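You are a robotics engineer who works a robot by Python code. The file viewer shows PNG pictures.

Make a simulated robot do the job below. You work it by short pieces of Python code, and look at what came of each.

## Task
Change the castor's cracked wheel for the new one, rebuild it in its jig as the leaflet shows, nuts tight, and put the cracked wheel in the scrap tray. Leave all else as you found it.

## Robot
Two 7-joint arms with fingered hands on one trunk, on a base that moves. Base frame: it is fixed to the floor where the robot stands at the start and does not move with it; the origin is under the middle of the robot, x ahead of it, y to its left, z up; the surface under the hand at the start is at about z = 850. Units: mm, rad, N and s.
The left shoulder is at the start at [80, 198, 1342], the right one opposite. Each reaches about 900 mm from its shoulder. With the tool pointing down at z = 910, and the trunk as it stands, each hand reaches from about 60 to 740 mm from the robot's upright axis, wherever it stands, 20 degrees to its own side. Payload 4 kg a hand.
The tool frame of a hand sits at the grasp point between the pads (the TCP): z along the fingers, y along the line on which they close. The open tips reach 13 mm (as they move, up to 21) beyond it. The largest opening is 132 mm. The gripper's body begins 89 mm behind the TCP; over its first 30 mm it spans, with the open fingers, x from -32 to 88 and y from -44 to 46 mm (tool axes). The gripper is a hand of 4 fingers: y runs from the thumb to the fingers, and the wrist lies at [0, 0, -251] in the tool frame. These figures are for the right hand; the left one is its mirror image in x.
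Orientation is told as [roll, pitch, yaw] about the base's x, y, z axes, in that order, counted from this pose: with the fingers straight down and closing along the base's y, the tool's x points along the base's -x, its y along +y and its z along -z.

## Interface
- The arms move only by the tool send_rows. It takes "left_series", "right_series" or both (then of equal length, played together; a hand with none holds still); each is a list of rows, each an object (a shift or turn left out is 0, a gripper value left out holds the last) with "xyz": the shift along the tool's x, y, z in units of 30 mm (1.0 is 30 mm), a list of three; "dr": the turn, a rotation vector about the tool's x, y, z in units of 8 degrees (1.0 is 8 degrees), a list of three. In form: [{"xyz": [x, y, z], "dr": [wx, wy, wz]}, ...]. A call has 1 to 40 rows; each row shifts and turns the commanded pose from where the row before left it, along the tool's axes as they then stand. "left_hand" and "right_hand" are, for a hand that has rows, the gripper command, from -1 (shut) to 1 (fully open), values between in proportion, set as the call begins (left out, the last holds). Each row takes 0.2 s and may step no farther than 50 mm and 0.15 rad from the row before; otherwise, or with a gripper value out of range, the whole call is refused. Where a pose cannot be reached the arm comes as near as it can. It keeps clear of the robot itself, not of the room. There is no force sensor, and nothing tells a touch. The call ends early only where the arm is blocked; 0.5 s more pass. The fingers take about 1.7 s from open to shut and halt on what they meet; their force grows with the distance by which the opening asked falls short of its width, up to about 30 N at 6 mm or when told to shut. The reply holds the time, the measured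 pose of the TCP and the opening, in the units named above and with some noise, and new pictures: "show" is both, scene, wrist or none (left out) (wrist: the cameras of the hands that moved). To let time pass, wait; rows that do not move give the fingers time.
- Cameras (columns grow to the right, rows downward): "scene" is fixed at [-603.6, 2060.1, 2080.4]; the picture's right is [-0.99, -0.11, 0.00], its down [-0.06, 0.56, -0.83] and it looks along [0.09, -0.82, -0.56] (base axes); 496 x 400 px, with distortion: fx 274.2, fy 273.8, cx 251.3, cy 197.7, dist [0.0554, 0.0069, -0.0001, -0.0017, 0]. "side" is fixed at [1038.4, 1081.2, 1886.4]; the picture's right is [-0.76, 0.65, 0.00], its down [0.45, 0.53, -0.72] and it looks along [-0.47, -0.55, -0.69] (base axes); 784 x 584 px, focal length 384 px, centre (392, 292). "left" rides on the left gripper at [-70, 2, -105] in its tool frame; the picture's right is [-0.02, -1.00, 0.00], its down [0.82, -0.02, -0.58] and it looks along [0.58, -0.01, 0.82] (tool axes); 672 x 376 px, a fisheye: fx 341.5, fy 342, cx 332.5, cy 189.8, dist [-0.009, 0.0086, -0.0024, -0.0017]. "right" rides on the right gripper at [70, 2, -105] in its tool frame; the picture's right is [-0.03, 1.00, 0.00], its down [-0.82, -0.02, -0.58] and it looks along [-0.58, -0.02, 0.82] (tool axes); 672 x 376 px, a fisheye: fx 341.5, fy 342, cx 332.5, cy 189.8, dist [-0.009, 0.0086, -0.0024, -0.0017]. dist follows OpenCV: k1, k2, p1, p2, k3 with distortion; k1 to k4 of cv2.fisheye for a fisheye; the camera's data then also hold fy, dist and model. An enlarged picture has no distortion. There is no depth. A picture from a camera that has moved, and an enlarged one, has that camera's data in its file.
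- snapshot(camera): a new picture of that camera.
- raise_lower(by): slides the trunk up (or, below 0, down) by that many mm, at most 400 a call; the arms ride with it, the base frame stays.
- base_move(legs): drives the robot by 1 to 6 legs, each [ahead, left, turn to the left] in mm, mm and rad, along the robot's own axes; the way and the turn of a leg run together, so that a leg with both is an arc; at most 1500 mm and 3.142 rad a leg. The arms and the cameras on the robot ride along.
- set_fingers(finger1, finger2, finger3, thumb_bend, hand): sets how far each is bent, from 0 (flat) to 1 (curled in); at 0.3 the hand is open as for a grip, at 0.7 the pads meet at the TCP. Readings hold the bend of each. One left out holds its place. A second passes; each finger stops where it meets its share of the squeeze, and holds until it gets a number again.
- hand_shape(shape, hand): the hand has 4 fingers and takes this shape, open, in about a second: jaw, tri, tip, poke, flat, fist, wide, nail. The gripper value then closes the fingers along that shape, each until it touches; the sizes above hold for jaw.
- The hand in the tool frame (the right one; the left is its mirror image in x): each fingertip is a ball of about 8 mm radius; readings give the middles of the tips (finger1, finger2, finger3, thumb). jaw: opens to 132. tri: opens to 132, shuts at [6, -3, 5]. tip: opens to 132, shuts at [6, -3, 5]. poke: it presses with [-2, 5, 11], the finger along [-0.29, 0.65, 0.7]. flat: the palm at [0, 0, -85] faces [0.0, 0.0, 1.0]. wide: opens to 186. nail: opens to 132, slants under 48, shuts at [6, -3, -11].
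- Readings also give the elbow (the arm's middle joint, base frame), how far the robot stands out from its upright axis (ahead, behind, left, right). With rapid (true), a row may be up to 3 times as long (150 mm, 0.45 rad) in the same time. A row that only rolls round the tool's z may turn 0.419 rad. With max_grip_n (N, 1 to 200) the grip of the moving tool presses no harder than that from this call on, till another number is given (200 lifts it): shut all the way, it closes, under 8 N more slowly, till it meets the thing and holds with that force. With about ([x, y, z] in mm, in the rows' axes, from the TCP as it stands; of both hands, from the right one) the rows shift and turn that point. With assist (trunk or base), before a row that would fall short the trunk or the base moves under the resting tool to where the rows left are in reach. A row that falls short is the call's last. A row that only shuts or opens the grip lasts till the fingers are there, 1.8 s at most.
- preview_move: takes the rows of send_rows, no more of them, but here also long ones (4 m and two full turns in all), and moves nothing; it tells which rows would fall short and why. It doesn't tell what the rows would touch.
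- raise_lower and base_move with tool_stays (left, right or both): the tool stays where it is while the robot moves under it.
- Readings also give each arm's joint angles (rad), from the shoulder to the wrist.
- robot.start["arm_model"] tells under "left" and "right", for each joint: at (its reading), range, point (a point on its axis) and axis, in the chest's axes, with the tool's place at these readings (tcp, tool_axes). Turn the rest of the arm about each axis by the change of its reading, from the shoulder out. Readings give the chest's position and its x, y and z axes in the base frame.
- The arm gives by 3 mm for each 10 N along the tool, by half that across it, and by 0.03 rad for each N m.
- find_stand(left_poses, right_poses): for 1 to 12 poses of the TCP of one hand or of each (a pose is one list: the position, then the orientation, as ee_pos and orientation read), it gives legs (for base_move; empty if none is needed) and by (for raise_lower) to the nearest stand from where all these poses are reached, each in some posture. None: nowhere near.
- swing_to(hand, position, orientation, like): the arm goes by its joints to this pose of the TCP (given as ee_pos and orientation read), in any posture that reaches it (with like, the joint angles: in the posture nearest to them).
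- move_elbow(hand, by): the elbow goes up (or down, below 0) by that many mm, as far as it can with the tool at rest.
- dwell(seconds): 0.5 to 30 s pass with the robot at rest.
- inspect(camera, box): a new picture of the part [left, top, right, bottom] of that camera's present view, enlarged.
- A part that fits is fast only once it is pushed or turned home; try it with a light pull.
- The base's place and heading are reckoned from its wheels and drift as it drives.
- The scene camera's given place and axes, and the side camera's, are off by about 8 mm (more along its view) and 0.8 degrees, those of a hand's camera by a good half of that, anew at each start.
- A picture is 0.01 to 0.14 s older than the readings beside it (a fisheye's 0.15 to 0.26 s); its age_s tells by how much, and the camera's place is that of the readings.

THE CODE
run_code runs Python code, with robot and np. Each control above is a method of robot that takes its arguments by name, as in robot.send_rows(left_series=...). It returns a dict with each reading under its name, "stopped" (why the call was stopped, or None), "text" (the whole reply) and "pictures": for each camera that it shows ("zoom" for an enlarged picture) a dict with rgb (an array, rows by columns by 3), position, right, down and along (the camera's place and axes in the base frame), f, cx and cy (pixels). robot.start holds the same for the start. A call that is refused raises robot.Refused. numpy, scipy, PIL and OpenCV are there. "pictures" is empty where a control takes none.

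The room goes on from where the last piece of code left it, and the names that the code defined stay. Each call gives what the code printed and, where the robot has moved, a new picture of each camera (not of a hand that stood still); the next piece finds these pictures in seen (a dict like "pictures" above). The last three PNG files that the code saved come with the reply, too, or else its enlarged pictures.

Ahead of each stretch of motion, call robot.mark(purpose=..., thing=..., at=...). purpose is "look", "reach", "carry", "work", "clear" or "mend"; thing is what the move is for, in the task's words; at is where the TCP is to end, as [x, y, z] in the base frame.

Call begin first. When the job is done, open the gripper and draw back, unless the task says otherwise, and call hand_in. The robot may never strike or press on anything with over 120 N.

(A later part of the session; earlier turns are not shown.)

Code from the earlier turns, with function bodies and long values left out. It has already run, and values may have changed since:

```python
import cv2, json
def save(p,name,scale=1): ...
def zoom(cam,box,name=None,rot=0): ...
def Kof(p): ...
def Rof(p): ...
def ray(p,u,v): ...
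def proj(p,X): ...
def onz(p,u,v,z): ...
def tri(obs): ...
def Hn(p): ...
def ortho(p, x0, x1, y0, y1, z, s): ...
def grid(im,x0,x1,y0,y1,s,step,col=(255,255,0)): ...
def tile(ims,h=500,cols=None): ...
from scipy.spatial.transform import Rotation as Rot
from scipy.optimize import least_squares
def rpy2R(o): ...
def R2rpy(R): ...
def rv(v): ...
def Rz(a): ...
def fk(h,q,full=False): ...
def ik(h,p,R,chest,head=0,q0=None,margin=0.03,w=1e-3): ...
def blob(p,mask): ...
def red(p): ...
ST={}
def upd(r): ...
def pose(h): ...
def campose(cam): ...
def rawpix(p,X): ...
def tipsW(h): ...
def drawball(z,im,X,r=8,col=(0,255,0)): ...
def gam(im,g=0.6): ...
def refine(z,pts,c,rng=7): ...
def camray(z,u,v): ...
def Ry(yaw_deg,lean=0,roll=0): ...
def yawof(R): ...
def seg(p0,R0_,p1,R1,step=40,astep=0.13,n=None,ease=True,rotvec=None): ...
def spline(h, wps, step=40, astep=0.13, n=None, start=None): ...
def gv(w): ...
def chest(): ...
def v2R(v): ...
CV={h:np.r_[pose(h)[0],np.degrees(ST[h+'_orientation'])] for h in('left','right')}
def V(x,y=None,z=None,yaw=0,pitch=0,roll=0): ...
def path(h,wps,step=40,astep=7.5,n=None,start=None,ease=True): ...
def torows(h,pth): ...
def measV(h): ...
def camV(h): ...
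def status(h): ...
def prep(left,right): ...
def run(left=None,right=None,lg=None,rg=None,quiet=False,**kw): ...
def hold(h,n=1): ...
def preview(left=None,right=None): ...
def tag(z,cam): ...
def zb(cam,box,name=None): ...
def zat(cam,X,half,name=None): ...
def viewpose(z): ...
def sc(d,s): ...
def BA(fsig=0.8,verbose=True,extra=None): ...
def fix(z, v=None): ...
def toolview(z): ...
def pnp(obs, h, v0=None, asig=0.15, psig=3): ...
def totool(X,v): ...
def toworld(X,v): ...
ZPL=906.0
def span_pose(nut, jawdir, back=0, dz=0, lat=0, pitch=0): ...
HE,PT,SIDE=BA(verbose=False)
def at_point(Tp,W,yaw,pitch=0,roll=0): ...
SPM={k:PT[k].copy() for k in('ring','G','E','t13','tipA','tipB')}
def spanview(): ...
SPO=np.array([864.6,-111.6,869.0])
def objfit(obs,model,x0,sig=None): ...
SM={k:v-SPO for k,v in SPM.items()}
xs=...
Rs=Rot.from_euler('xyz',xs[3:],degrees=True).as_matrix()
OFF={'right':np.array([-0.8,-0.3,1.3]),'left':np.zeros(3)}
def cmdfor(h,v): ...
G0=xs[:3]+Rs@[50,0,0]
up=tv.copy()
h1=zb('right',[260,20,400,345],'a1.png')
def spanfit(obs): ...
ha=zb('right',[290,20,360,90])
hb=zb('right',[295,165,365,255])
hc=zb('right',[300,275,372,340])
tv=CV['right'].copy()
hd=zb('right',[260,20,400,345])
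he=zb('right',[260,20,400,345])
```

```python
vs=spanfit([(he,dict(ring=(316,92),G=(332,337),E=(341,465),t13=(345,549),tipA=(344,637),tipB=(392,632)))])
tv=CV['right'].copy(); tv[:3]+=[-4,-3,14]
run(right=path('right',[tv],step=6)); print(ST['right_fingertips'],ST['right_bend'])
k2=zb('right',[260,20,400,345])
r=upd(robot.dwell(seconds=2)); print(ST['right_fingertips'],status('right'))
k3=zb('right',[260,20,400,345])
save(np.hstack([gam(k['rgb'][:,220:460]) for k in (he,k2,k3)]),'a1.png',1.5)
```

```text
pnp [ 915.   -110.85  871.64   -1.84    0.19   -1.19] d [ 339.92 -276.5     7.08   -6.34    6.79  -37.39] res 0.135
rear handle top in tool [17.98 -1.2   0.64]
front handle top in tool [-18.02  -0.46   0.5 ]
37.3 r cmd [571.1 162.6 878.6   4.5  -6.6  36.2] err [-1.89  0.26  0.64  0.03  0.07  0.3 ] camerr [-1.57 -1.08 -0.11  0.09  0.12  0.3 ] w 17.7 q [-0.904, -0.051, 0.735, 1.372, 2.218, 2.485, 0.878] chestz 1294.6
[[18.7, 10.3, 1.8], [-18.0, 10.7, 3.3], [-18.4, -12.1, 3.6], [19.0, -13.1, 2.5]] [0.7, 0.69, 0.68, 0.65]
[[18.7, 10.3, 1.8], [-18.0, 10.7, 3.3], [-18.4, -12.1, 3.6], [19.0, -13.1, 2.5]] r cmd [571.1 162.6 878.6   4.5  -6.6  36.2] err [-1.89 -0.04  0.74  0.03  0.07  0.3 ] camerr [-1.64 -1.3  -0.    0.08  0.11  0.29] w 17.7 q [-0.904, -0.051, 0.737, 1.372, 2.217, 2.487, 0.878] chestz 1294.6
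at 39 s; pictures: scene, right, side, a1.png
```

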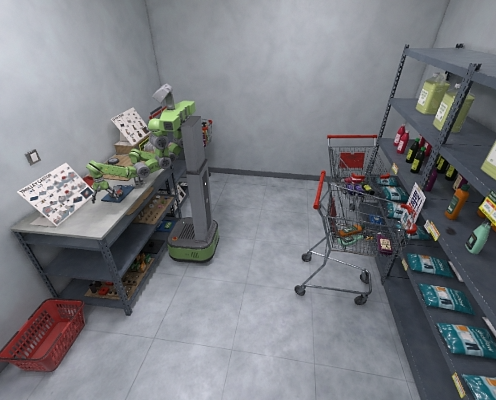

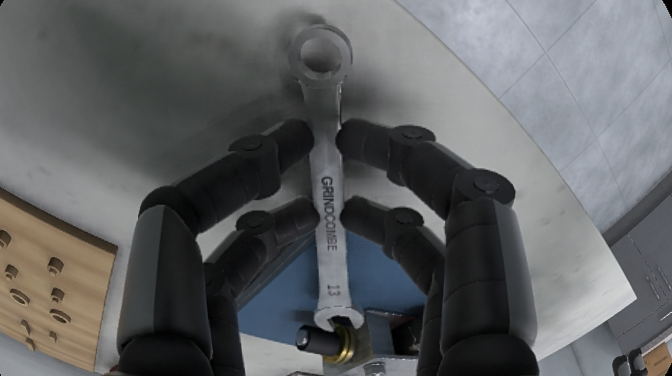

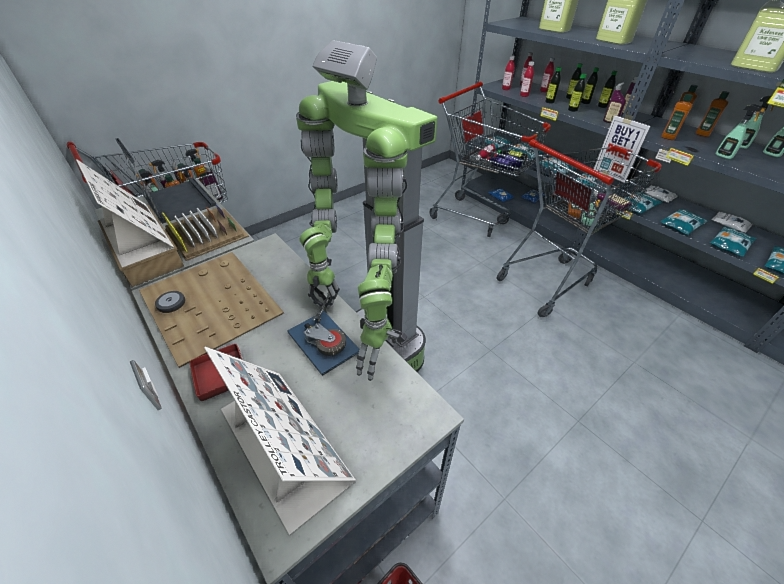

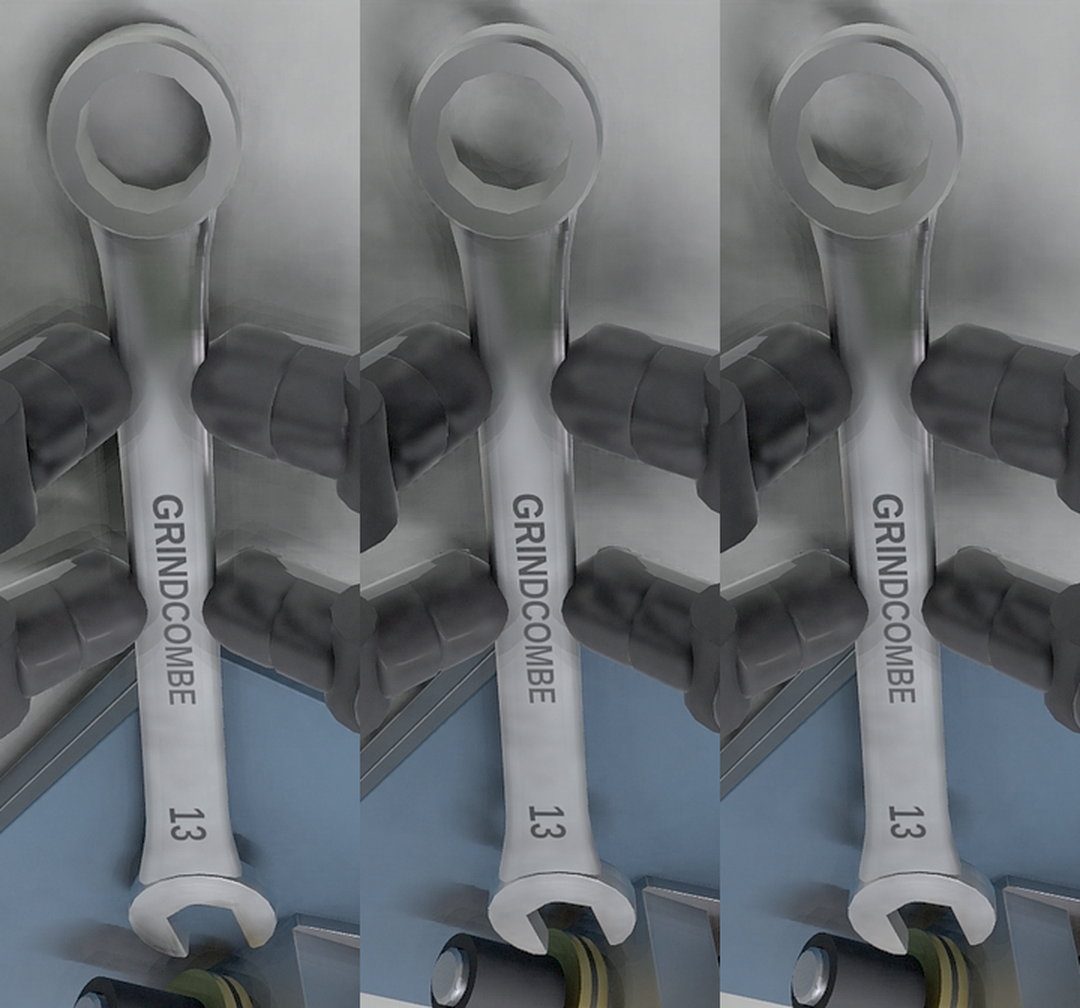

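```python
SEATW=np.array([1015.8,-109.6,868.2])
def span_pose(nut,jawdir,back=0,dz=0,lat=0):
    th=jawdir-14.6;a=np.radians(jawdir)
    c=np.r_[nut[:2],ZPL+5.6+dz]-back*np.array([np.cos(a),np.sin(a),0])+lat*np.array([-np.sin(a),np.cos(a),0])
    return cmdfor('right',at_point(totool(SEATW,vs),c,th+vs[5],vs[4],vs[3]))
ZPL=906.4; NB=PT['B'].copy()
tv=span_pose(NB,58.3,24); mid=(CV['right']+tv)/2; mid[:3]+=[-8,-7,12]
print(tv.round(1))
robot.mark(purpose='carry',thing='the spanner to the first nut',at=tv[:3].round().tolist())
run(right=path('right',[mid,tv],step=10,astep=3)); print(ST['right_fingertips'])
r11=zat('right',PT['B']+[-6,-10,-8],26,'a1.png'); l5=zat('left',PT['B']+[-6,-10,-8],26,'a2.png'); s11=zat('side',PT['B']+[-6,-10,-8],40,'a3.png')
```

```text
[589.1 179.8 914.1  -1.8   0.2  42.5]
41.2 r cmd [589.1 179.8 914.1  -1.8   0.2  42.5] err [-2.05 -0.21  0.56  0.13  0.32  0.06] camerr [ 0.85  0.76  0.07 -0.04  0.39  0.12] w 17.8 q [-0.937, 0.106, 0.929, 0.949, 2.0, 2.655, 0.639] chestz 1299.1
[[18.7, 10.3, 1.8], [-18.0, 10.7, 3.3], [-18.4, -12.1, 3.6], [18.5, -12.1, 3.6]]
at 41 s; pictures: scene, right, side, a1.png, a2.png, a3.png
```

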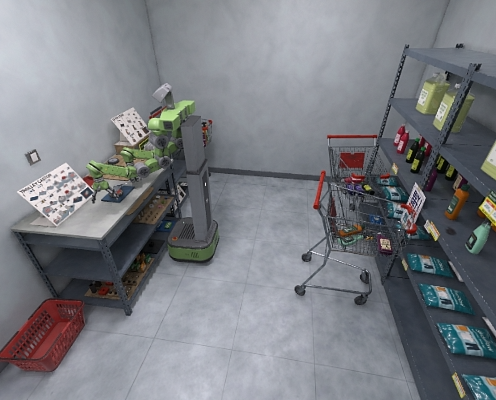

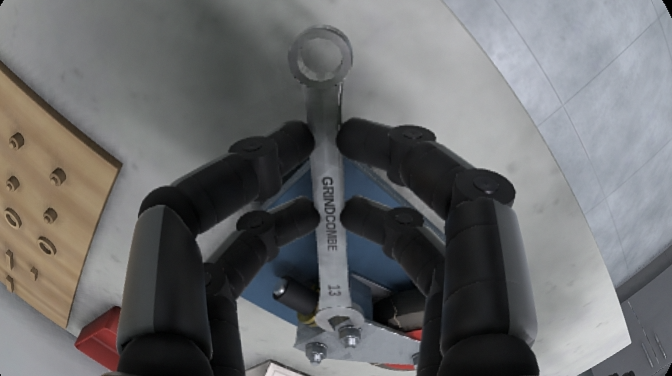

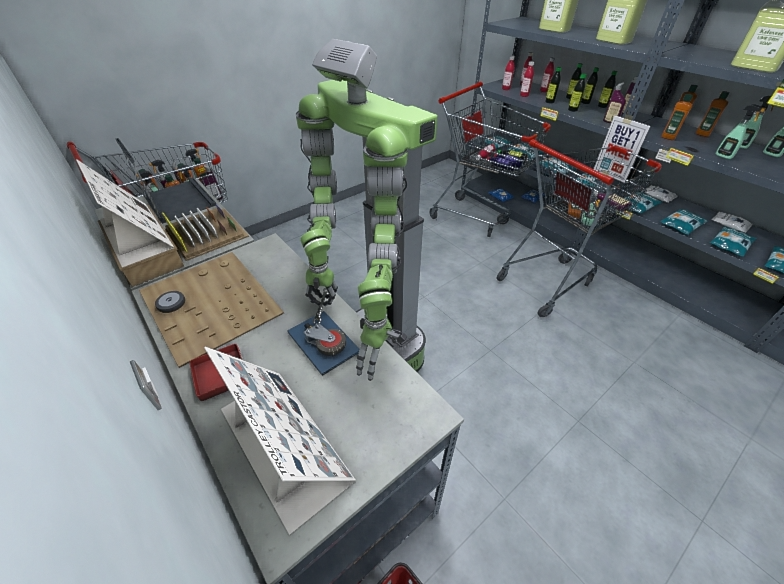

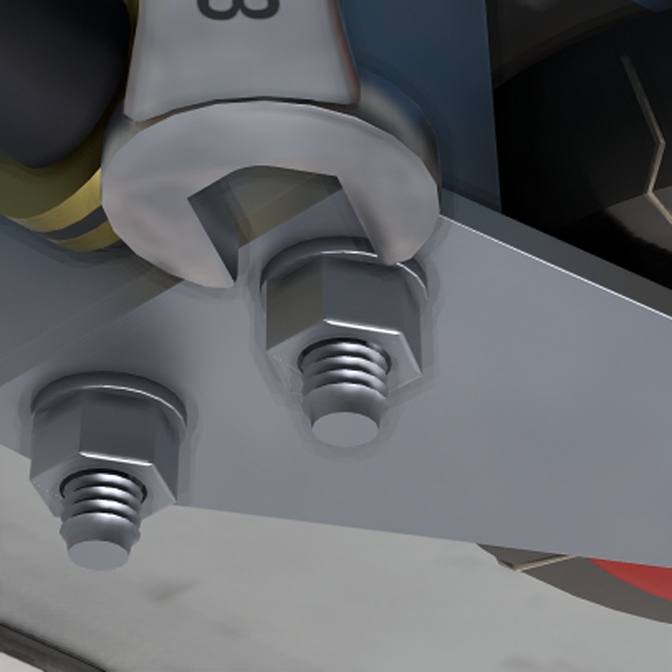

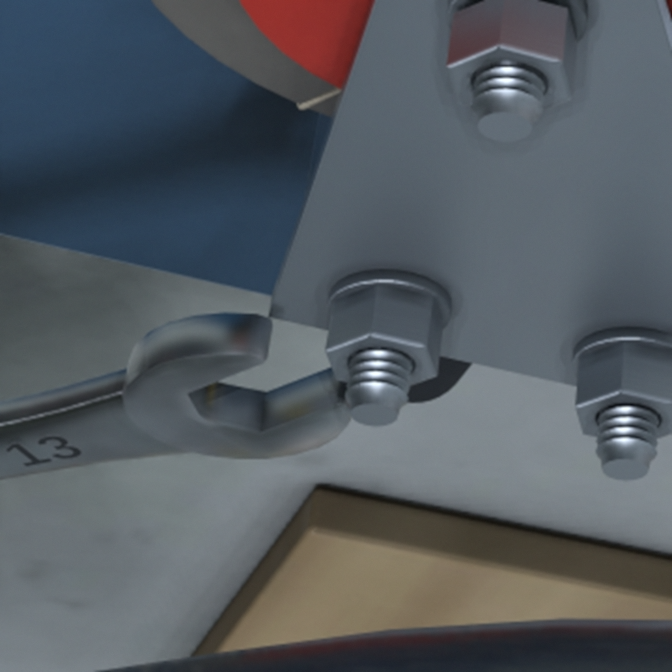

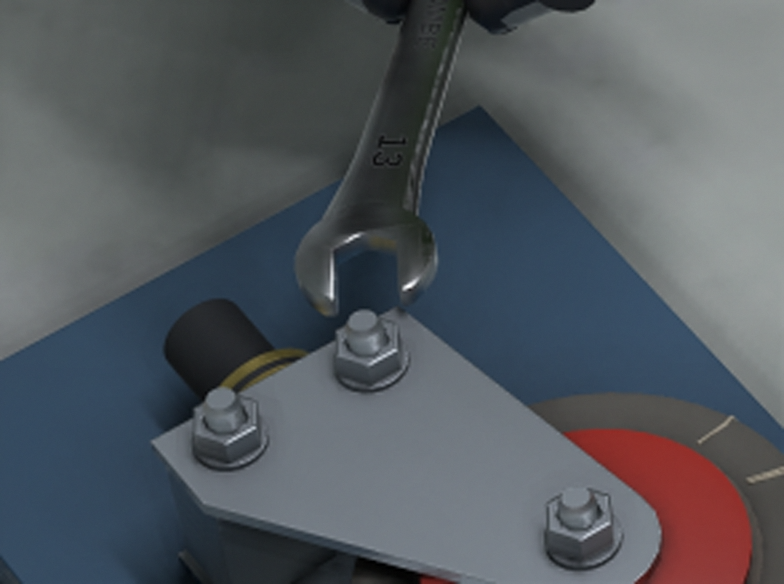

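```python
def loc(z,d,v=None):
    # calibrated view, nudged so that known points fall on their pixels
    z=fix(z,v);c0=z['position'].copy();Rc0=Rof(z)
    def f(x):
        E=[]
        for k,uv in d.items():
            X=PT[k] if isinstance(k,str) else np.array(k)
            q=Rc0@rv(x[3:])@(X-c0-x[:3]);L=np.linalg.norm(q);E+=list((q/L-camray(z,*uv))*L/0.15)
        return np.r_[E,x[:3]/1.5,x[3:]/0.002]
    s=least_squares(f,np.zeros(6));z['position']=c0+s.x[:3];z['right'],z['down'],z['along']=Rc0@rv(s.x[3:])
    print(' loc',z['cam'],s.x[:3].round(1),np.degrees(s.x[3:]).round(2),'res',(np.abs(s.fun[:-6]).max()*.15).round(2));return z
zr=loc(r11,dict(B=(345,427),C=(99,554)));zl_=loc(l5,dict(A=(505,126),B=(374,409),C=(625,465),pl1=(272,316)));zs_=loc(s11,dict(A=(575,498),B=(363,320),C=(220,397),pl1=(397,307),pl2=(151,441)))
for k,o in {'cB':[(zr,337,176),(zl_,189,394),(zs_,397,237)],'cA':[(zr,189,199),(zs_,335,249)],'tipB':[(zr,388,263),(zl_,267,357)],'tipA':[(zr,232,287),(zl_,347,418)],'t13':[(zl_,43,451),(zs_,388,152)]}.items():
    X,e=tri(o);print(k,X.round(2),np.round(e,2))
xs=objfit([(zr,dict(cA=(189,199),cB=(337,176),tipA=(232,287),tipB=(388,263))),(zl_,dict(tipB=(267,357),cB=(189,394),t13=(43,451))),(zs_,dict(cA=(335,249),cB=(397,237),t13=(388,152),E=(427,41)))],SM,[555,145,912,0,0,43])
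def report(xs,nut,jawdir):
    Rs=Rot.from_euler('xyz',xs[3:],degrees=True).as_matrix();s=xs[:3]+Rs@(SEATW-SPO);a=np.radians(jawdir);d=s-np.r_[nut[:2],ZPL]
    print('seat: along %.2f lat %.2f height %.2f jawdir %.2f'%(d@[np.cos(a),np.sin(a),0],d@[-np.sin(a),np.cos(a),0],d[2],xs[5]+14.6))
report(xs,NB,58.3)
# nut B corner directions from the right camera
for uv in ((326,321),(405,334),(267,346),(423,377)):
    X=onz(zr,*uv,ZPL+8.0);d=X-NB;print(np.hypot(*d[:2]).round(2),np.degrees(np.arctan2(d[1],d[0])).round(1))
```

```text
loc right [-0.3  0.2  1. ] [-0.02  0.    0.02] res 0.08
 loc left [-0.5  1.4  0.6] [0.07 0.04 0.09] res 0.2
 loc side [ 0.4 -0.3 -0.9] [ 0.02 -0.01  0.04] res 0.3
cB [652.3  250.29 914.14] [0.11 0.54 0.53]
cA [663.72 243.65 913.89] [0.08 0.08]
tipB [659.47 263.29 913.37] [0.01 0.01]
tipA [672.25 255.28 914.33] [0.9 0.9]
t13 [639.09 226.52 913.43] [0.3 0.3]
obj [551.67 145.56 913.84  -1.09   0.87  43.27] res 1.6
seat: along -23.45 lat 0.18 height 4.30 jawdir 57.87
7.23 -123.3
7.44 175.6
7.69 -68.1
7.57 116.3
at 41 s; pictures: none, as the robot has not moved
```

```python
u=np.array([np.cos(np.radians(58)),np.sin(np.radians(58)),0]); w=np.array([-u[1],u[0],0])
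v0=CV['right'].copy()
def sh(v,d): v=np.array(v,float); v[:3]+=d; return v
p1=sh(v0,3*u+[0,0,1.5]-0.15*w); p2=sh(p1,19.3*u)
robot.mark(purpose='work',thing='loosen the first nut with the spanner',at=p2[:3].round().tolist())
run(right=[p1]+path('right',[p2],step=4,start=p1)); print(ST['right_fingertips'])
def nutviews(N,half=22):
    c=np.r_[N[:2],913]
    a=zat('right',c,half);b=zat('left',c,half);s=zat('side',c,40)
    save(tile([gam(a['rgb'],.8),gam(b['rgb'],.8),gam(s['rgb'][:,100:684],.8)],640),'a1.png');return a,b,s
n1=nutviews(NB)
```

```text
42.9 r cmd [601.  198.6 915.6  -1.8   0.2  42.5] err [-1.89  1.06  1.96  0.07  0.21  0.18] camerr [-0.76 -1.1   1.35 -0.05  0.16  0.11] w 17.8 q [-0.941, 0.216, 0.848, 0.909, 2.03, 2.618, 0.674] chestz 1298.7
[[17.3, 10.8, 2.9], [-18.0, 10.7, 3.3], [-18.4, -12.1, 3.6], [18.5, -12.1, 3.6]]
at 43 s; pictures: scene, right, side, a1.png
```

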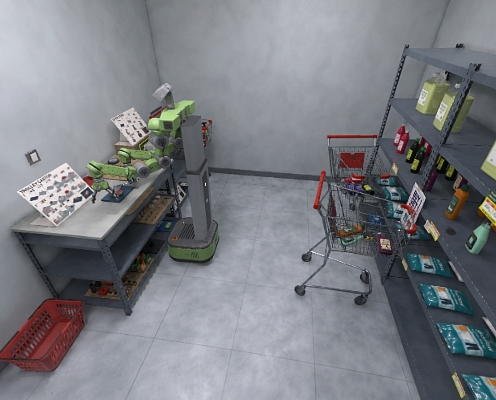

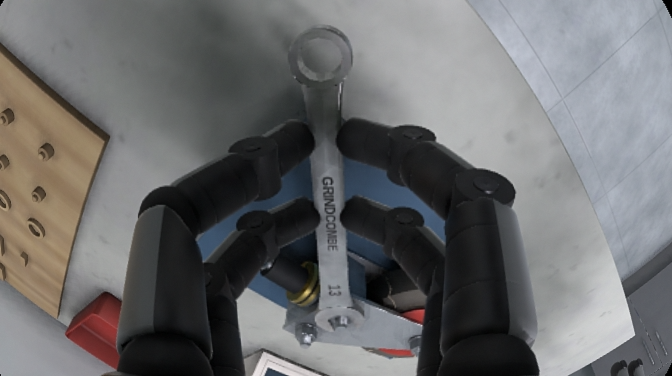

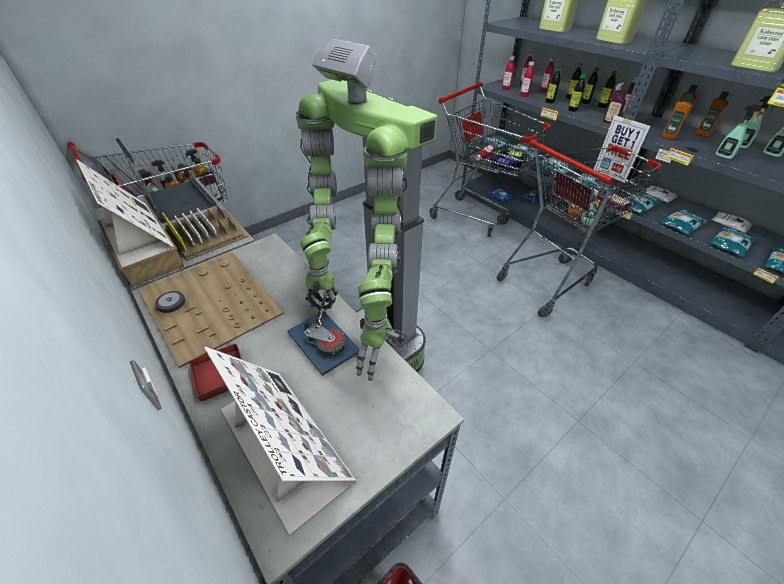

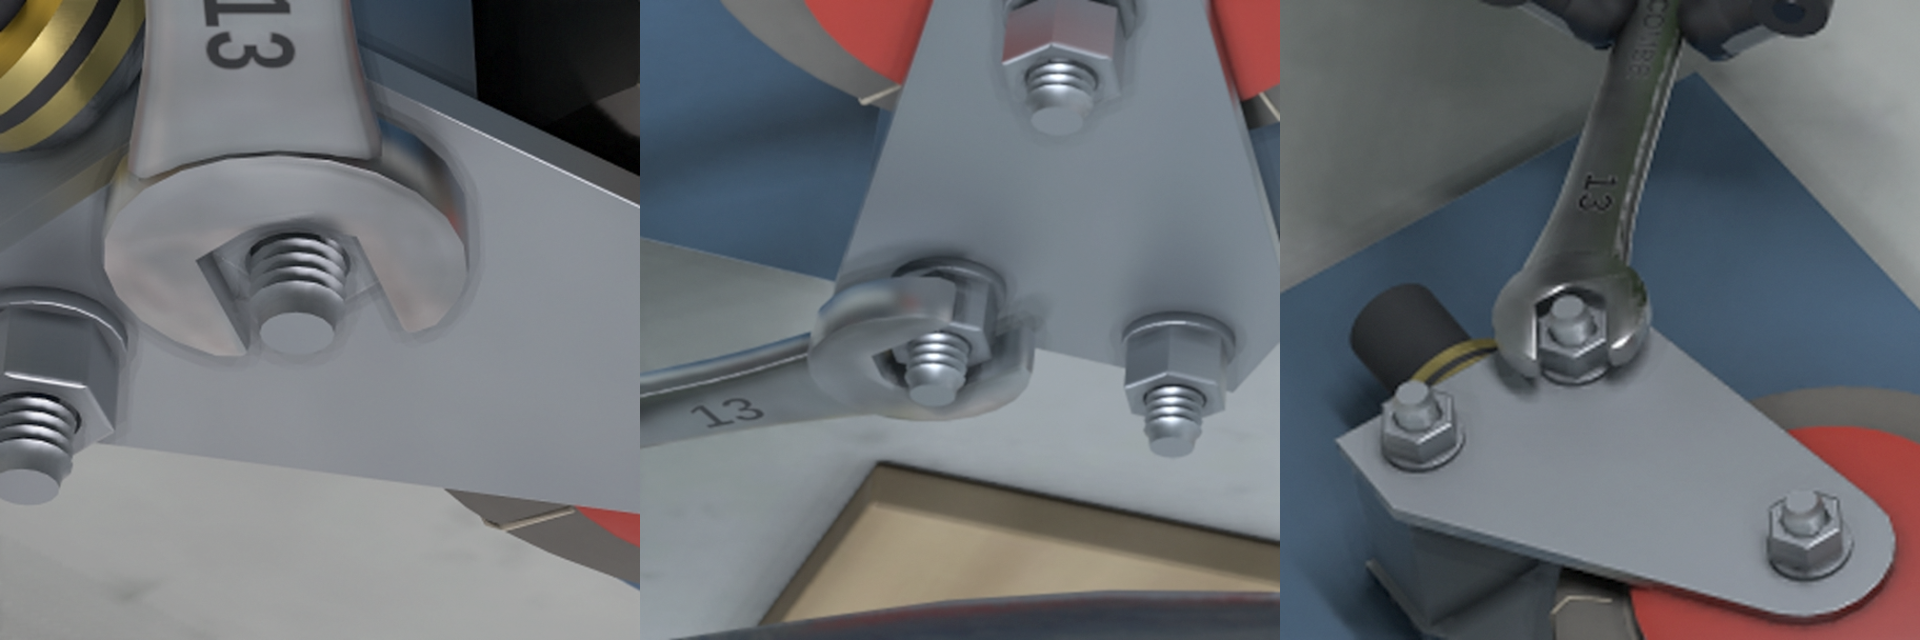

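```python
def arc(h,c,deg,step=3,dz=0,start=None):
    v0=CV[h].copy() if start is None else start;n=max(1,int(np.ceil(abs(deg)/step)));out=[]
    for t in np.arange(1,n+1)/n:
        v=v0.copy();v[:3]=c+Rz(np.radians(deg*t))@(v0[:3]-c);v[2]+=dz*t;v[5]+=deg*t;out.append(v)
    return out
CB=toworld(totool(SEATW,vs),CV['right'])+1.0*u; ENG_B=CV['right'].copy(); print(CB)
run(right=arc('right',CB,9,2)); print(ST['right_fingertips'])
n2=nutviews(NB)
k4=zb('right',[260,20,400,345],'a2.png')
```

```text
[673.5297027  270.03705538 912.2       ]
44.4 r cmd [613.1 188.2 915.6  -1.8   0.2  51.5] err [-1.26 -0.88  2.26  0.13  0.09  0.11] camerr [-2.26 -0.21  1.37  0.21  0.04  0.02] w 17.9 q [-0.909, 0.19, 0.887, 0.892, 2.054, 2.59, 0.508] chestz 1297.9
[[17.3, 10.8, 2.9], [-18.0, 10.7, 3.3], [-18.4, -12.1, 3.6], [18.5, -12.1, 3.6]]
at 44 s; pictures: scene, right, side, a1.png, a2.png
```

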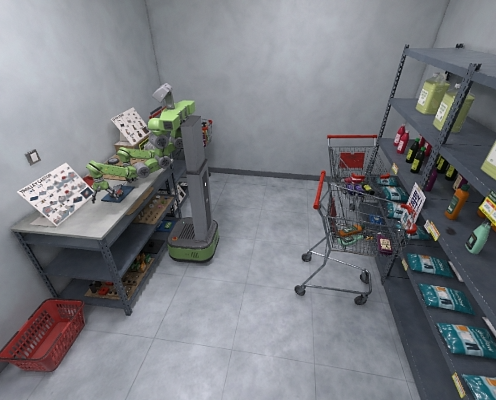

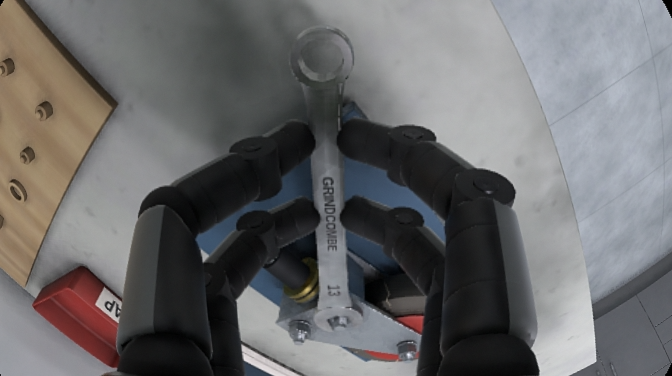

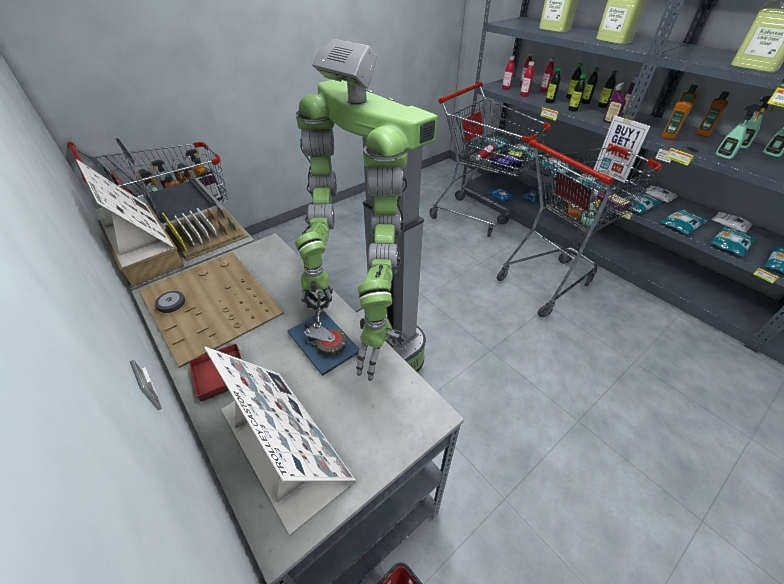

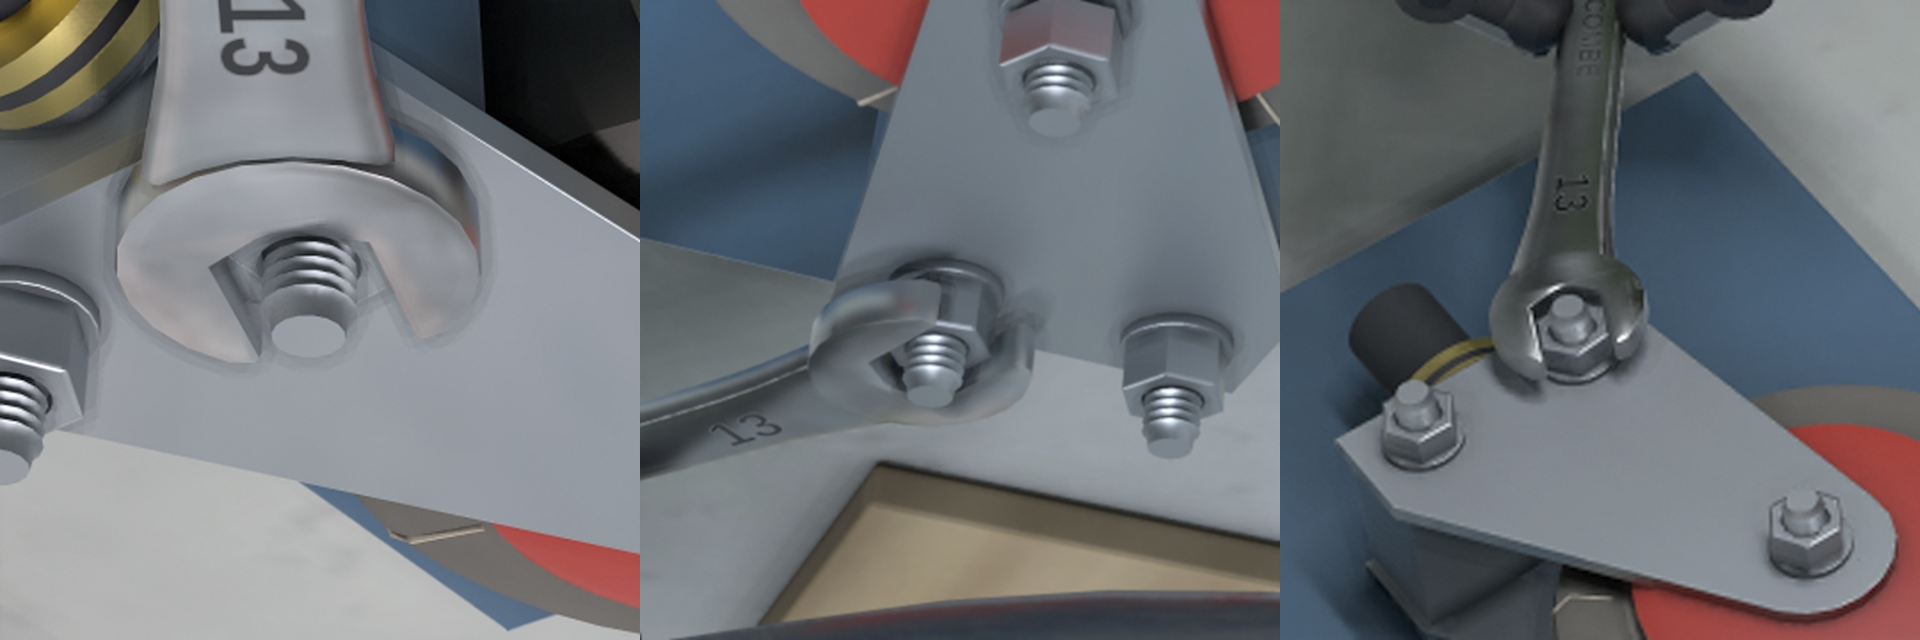

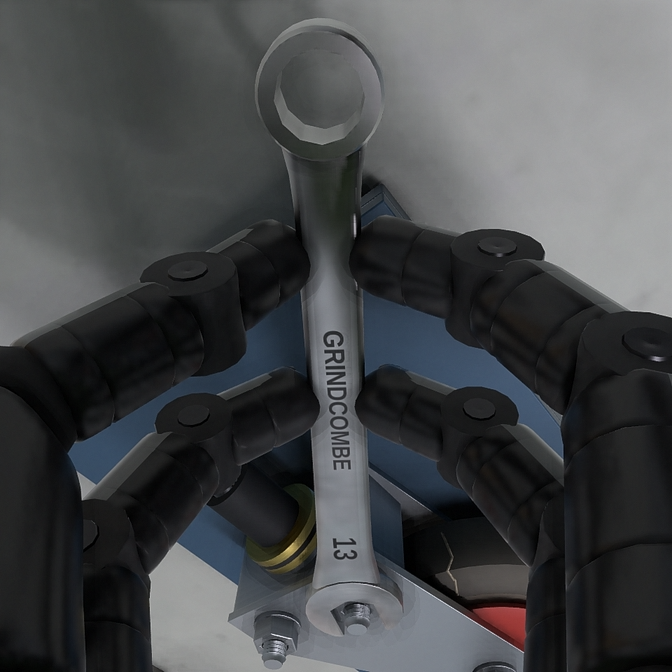

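```python
def shift(a,b,box):
    # subpixel shift of a patch between two like pictures
    x0,y0,x1,y1=box;A=cv2.cvtColor(a['rgb'],cv2.COLOR_RGB2GRAY).astype(np.float32);B=cv2.cvtColor(b['rgb'],cv2.COLOR_RGB2GRAY).astype(np.float32)
    A=A-cv2.GaussianBlur(A,(0,0),4);B=B-cv2.GaussianBlur(B,(0,0),4)
    m=25;X0=max(0,x0-m);Y0=max(0,y0-m);r=cv2.matchTemplate(B[Y0:y1+m,X0:x1+m],A[y0:y1,x0:x1],cv2.TM_CCOEFF_NORMED);_,s,_,(i,j)=cv2.minMaxLoc(r)
    def pk(a,b,c): return 0.5*(a-c)/(a-2*b+c)
    dx=pk(*r[j,i-1:i+2]) if 0<i<r.shape[1]-1 else 0;dy=pk(*r[j-1:j+2,i]) if 0<j<r.shape[0]-1 else 0
    return np.round([i+dx+X0-x0,j+dy+Y0-y0,s],2)
def gripshift(ref=None):
    k=zb('right',[260,20,400,345]);ref=ref or k3
    print(' GRIN',shift(ref,k,(320,325,348,375)),'MBE',shift(ref,k,(328,430,355,475)),'13',shift(ref,k,(330,532,360,566)));return k
gripshift()
run(right=arc('right',CB,26,3.5)); print(ST['right_fingertips']); gripshift()
n3=nutviews(NB)
```

```text
GRIN [1.3  1.38 0.91] MBE [0.66 1.1  0.95] 13 [0.06 0.79 0.97]
46.5 r cmd [655.1 170.  915.6  -1.8   0.2  77.5] err [-0.56 -0.15  0.96 -0.16 -0.02 -0.1 ] camerr [ 0.48  0.1   1.34 -0.18 -0.06 -0.07] w 17.5 q [-0.82, 0.223, 0.906, 0.803, 2.147, 2.47, 0.065] chestz 1297.7
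[[17.3, 10.8, 2.9], [-17.6, 11.5, 3.1], [-18.4, -12.1, 3.6], [19.0, -11.5, 3.5]]
 GRIN [ 2.03 -0.45  0.9 ] MBE [2.24 0.01 0.91] 13 [2.61 0.9  0.9 ]
at 46 s; pictures: scene, right, side, a1.png
```

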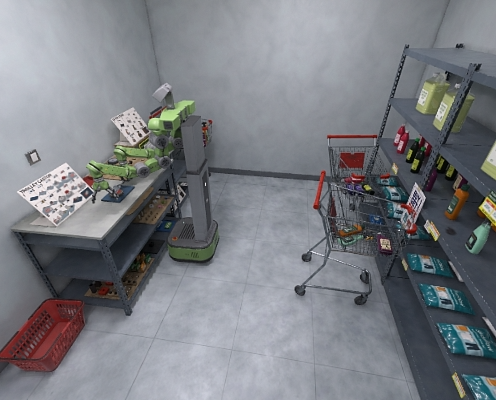

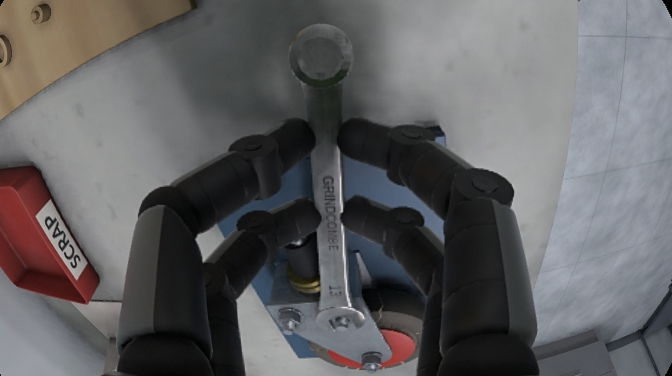

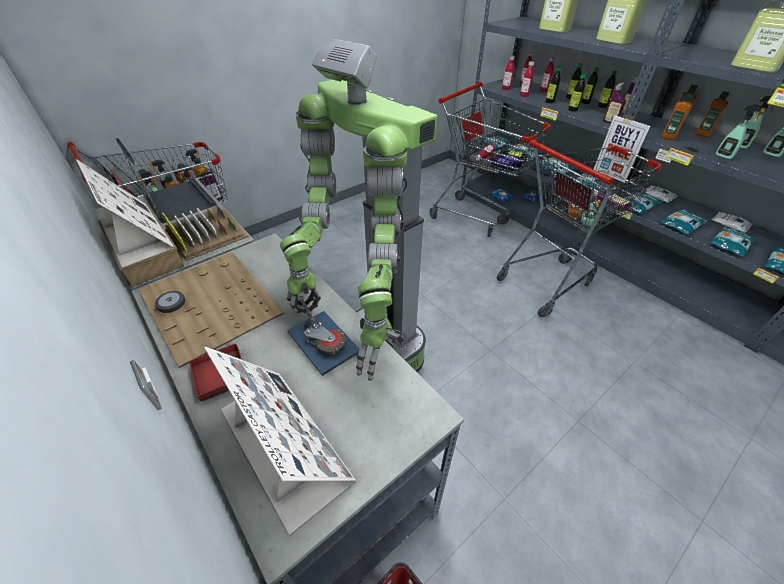

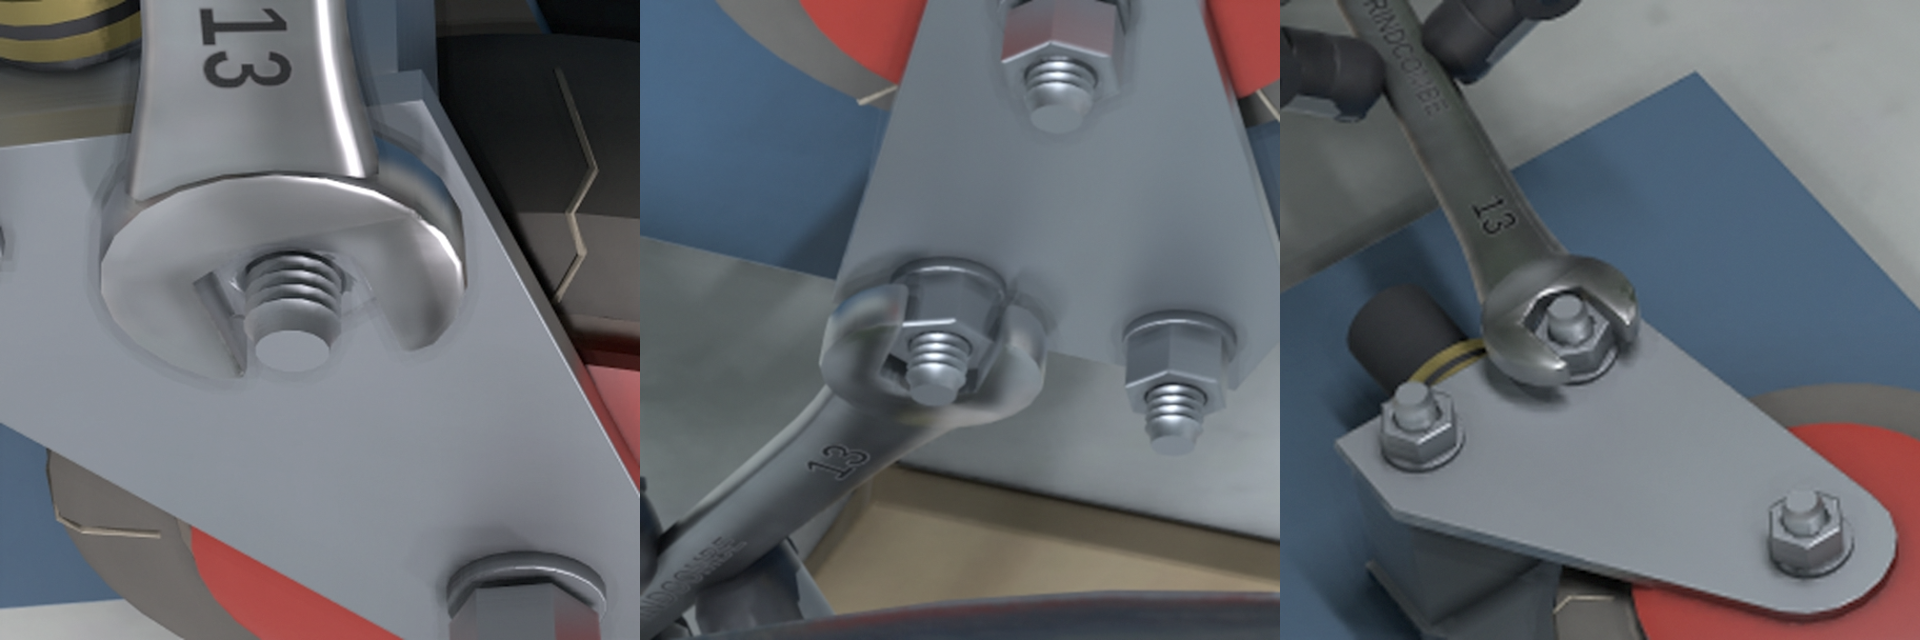

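```python
run(right=arc('right',CB,40,5)); print(ST['right_fingertips']); gripshift()
n4=nutviews(NB)
```

```text
48.6 r cmd [723.7 181.5 915.6  -1.8   0.2 117.5] err [-0.02 -0.4  -0.24 -0.33 -0.14  0.18] camerr [-0.74  0.06 -0.37 -0.38 -0.21  0.14] w 17.4 q [-0.735, 0.487, 0.749, 0.583, 2.34, 2.224, -0.543] chestz 1297.8
[[17.3, 10.8, 2.9], [-17.5, 11.6, 3.3], [-18.0, -11.8, 2.3], [19.0, -11.5, 3.5]]
 GRIN [ 1.39 -0.23  0.88] MBE [1.82 1.6  0.74] 13 [2.23 4.56 0.73]
at 49 s; pictures: scene, right, side, a1.png
```

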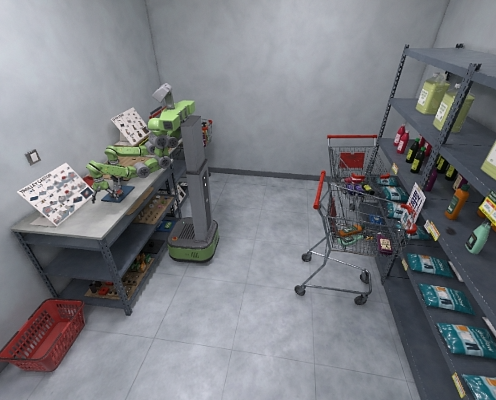

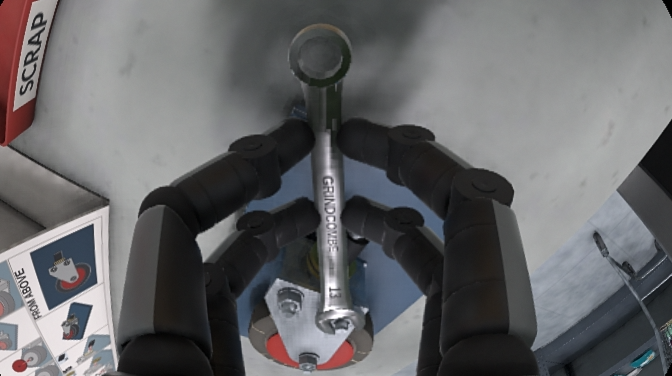

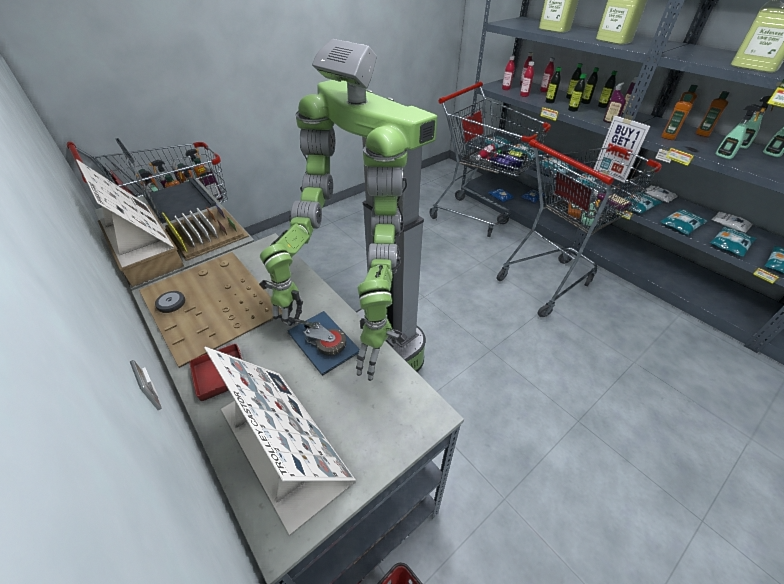

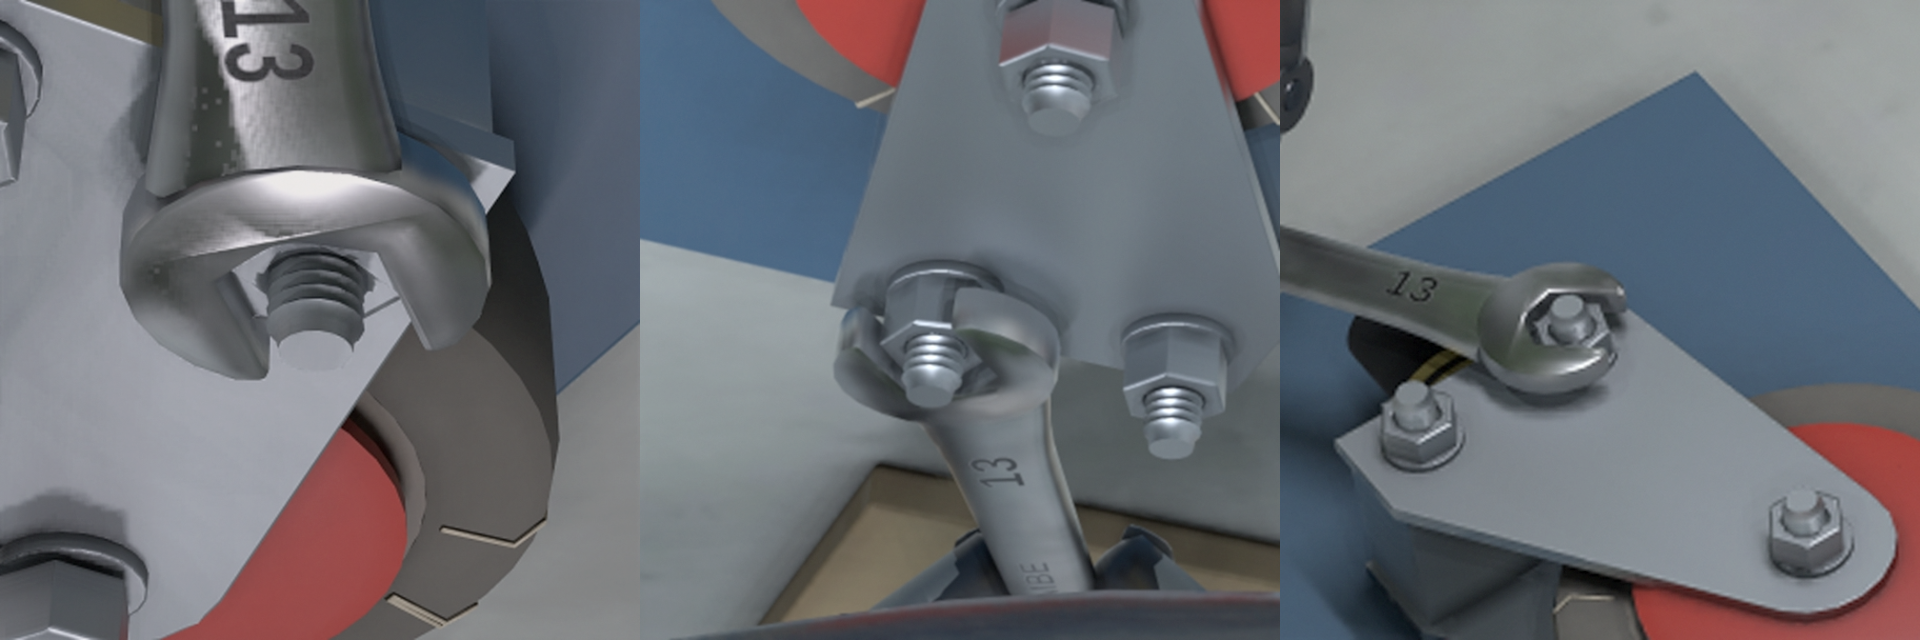

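```python
def uv_(deg): a=np.radians(deg); return np.array([np.cos(a),np.sin(a),0])
NC=PT['C'].copy(); NA=PT['A'].copy()
a1=arc('right',CB,-2,2); out=sh(a1[-1],-22*uv_(131))
tv=span_pose(NC,58.3,24,dz=1.7)
robot.mark(purpose='carry',thing='the spanner to the second nut',at=tv[:3].round().tolist())
pth=a1+path('right',[out],step=6,start=a1[-1],ease=False)
m=(out+tv)/2
# keep the jaw's seat clear of both nuts on the way
sW=lambda v: toworld(totool(SEATW,vs),v)
m[:3]+= (sW(out)+sW(tv))/2+[0,-6,3]-sW(m)
pth+=path('right',[m,tv],step=16,astep=7,start=out)
print(np.round([[np.linalg.norm((sW(v)-N)[:2]) for N in (NB,NC)] for v in pth],0).T)
run(right=pth); gripshift()
def previews(N,jd):
    c=np.r_[N[:2],912]-12*uv_(jd)
    a=zat('right',c,26,'a1.png');b=zat('left',c,26,'a2.png');s=zat('side',c,40,'a3.png');return a,b,s
pa,pb,ps=previews(NC,58.3)
```

```text
[[ 2.  7. 13. 18. 24. 24. 26. 27. 28. 30. 32. 34. 34. 34. 33. 32. 31.]
 [33. 29. 27. 25. 24. 26. 27. 28. 28. 28. 29. 29. 28. 27. 26. 24. 23.]]
52.4 r cmd [622.9 178.5 915.8  -1.8   0.2  42.5] err [-2.7  -0.57  0.56 -0.16 -0.02  0.23] camerr [-0.46 -0.83  1.07 -0.07  0.06  0.32] w 17.8 q [-0.881, 0.206, 0.834, 0.942, 2.012, 2.634, 0.597] chestz 1299.6
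 GRIN [ 0.96 -0.15  0.98] MBE [ 1.79 -0.24  0.93] 13 [ 2.49 -0.35  0.9 ]
at 52 s; pictures: scene, right, side, a1.png, a2.png, a3.png
```

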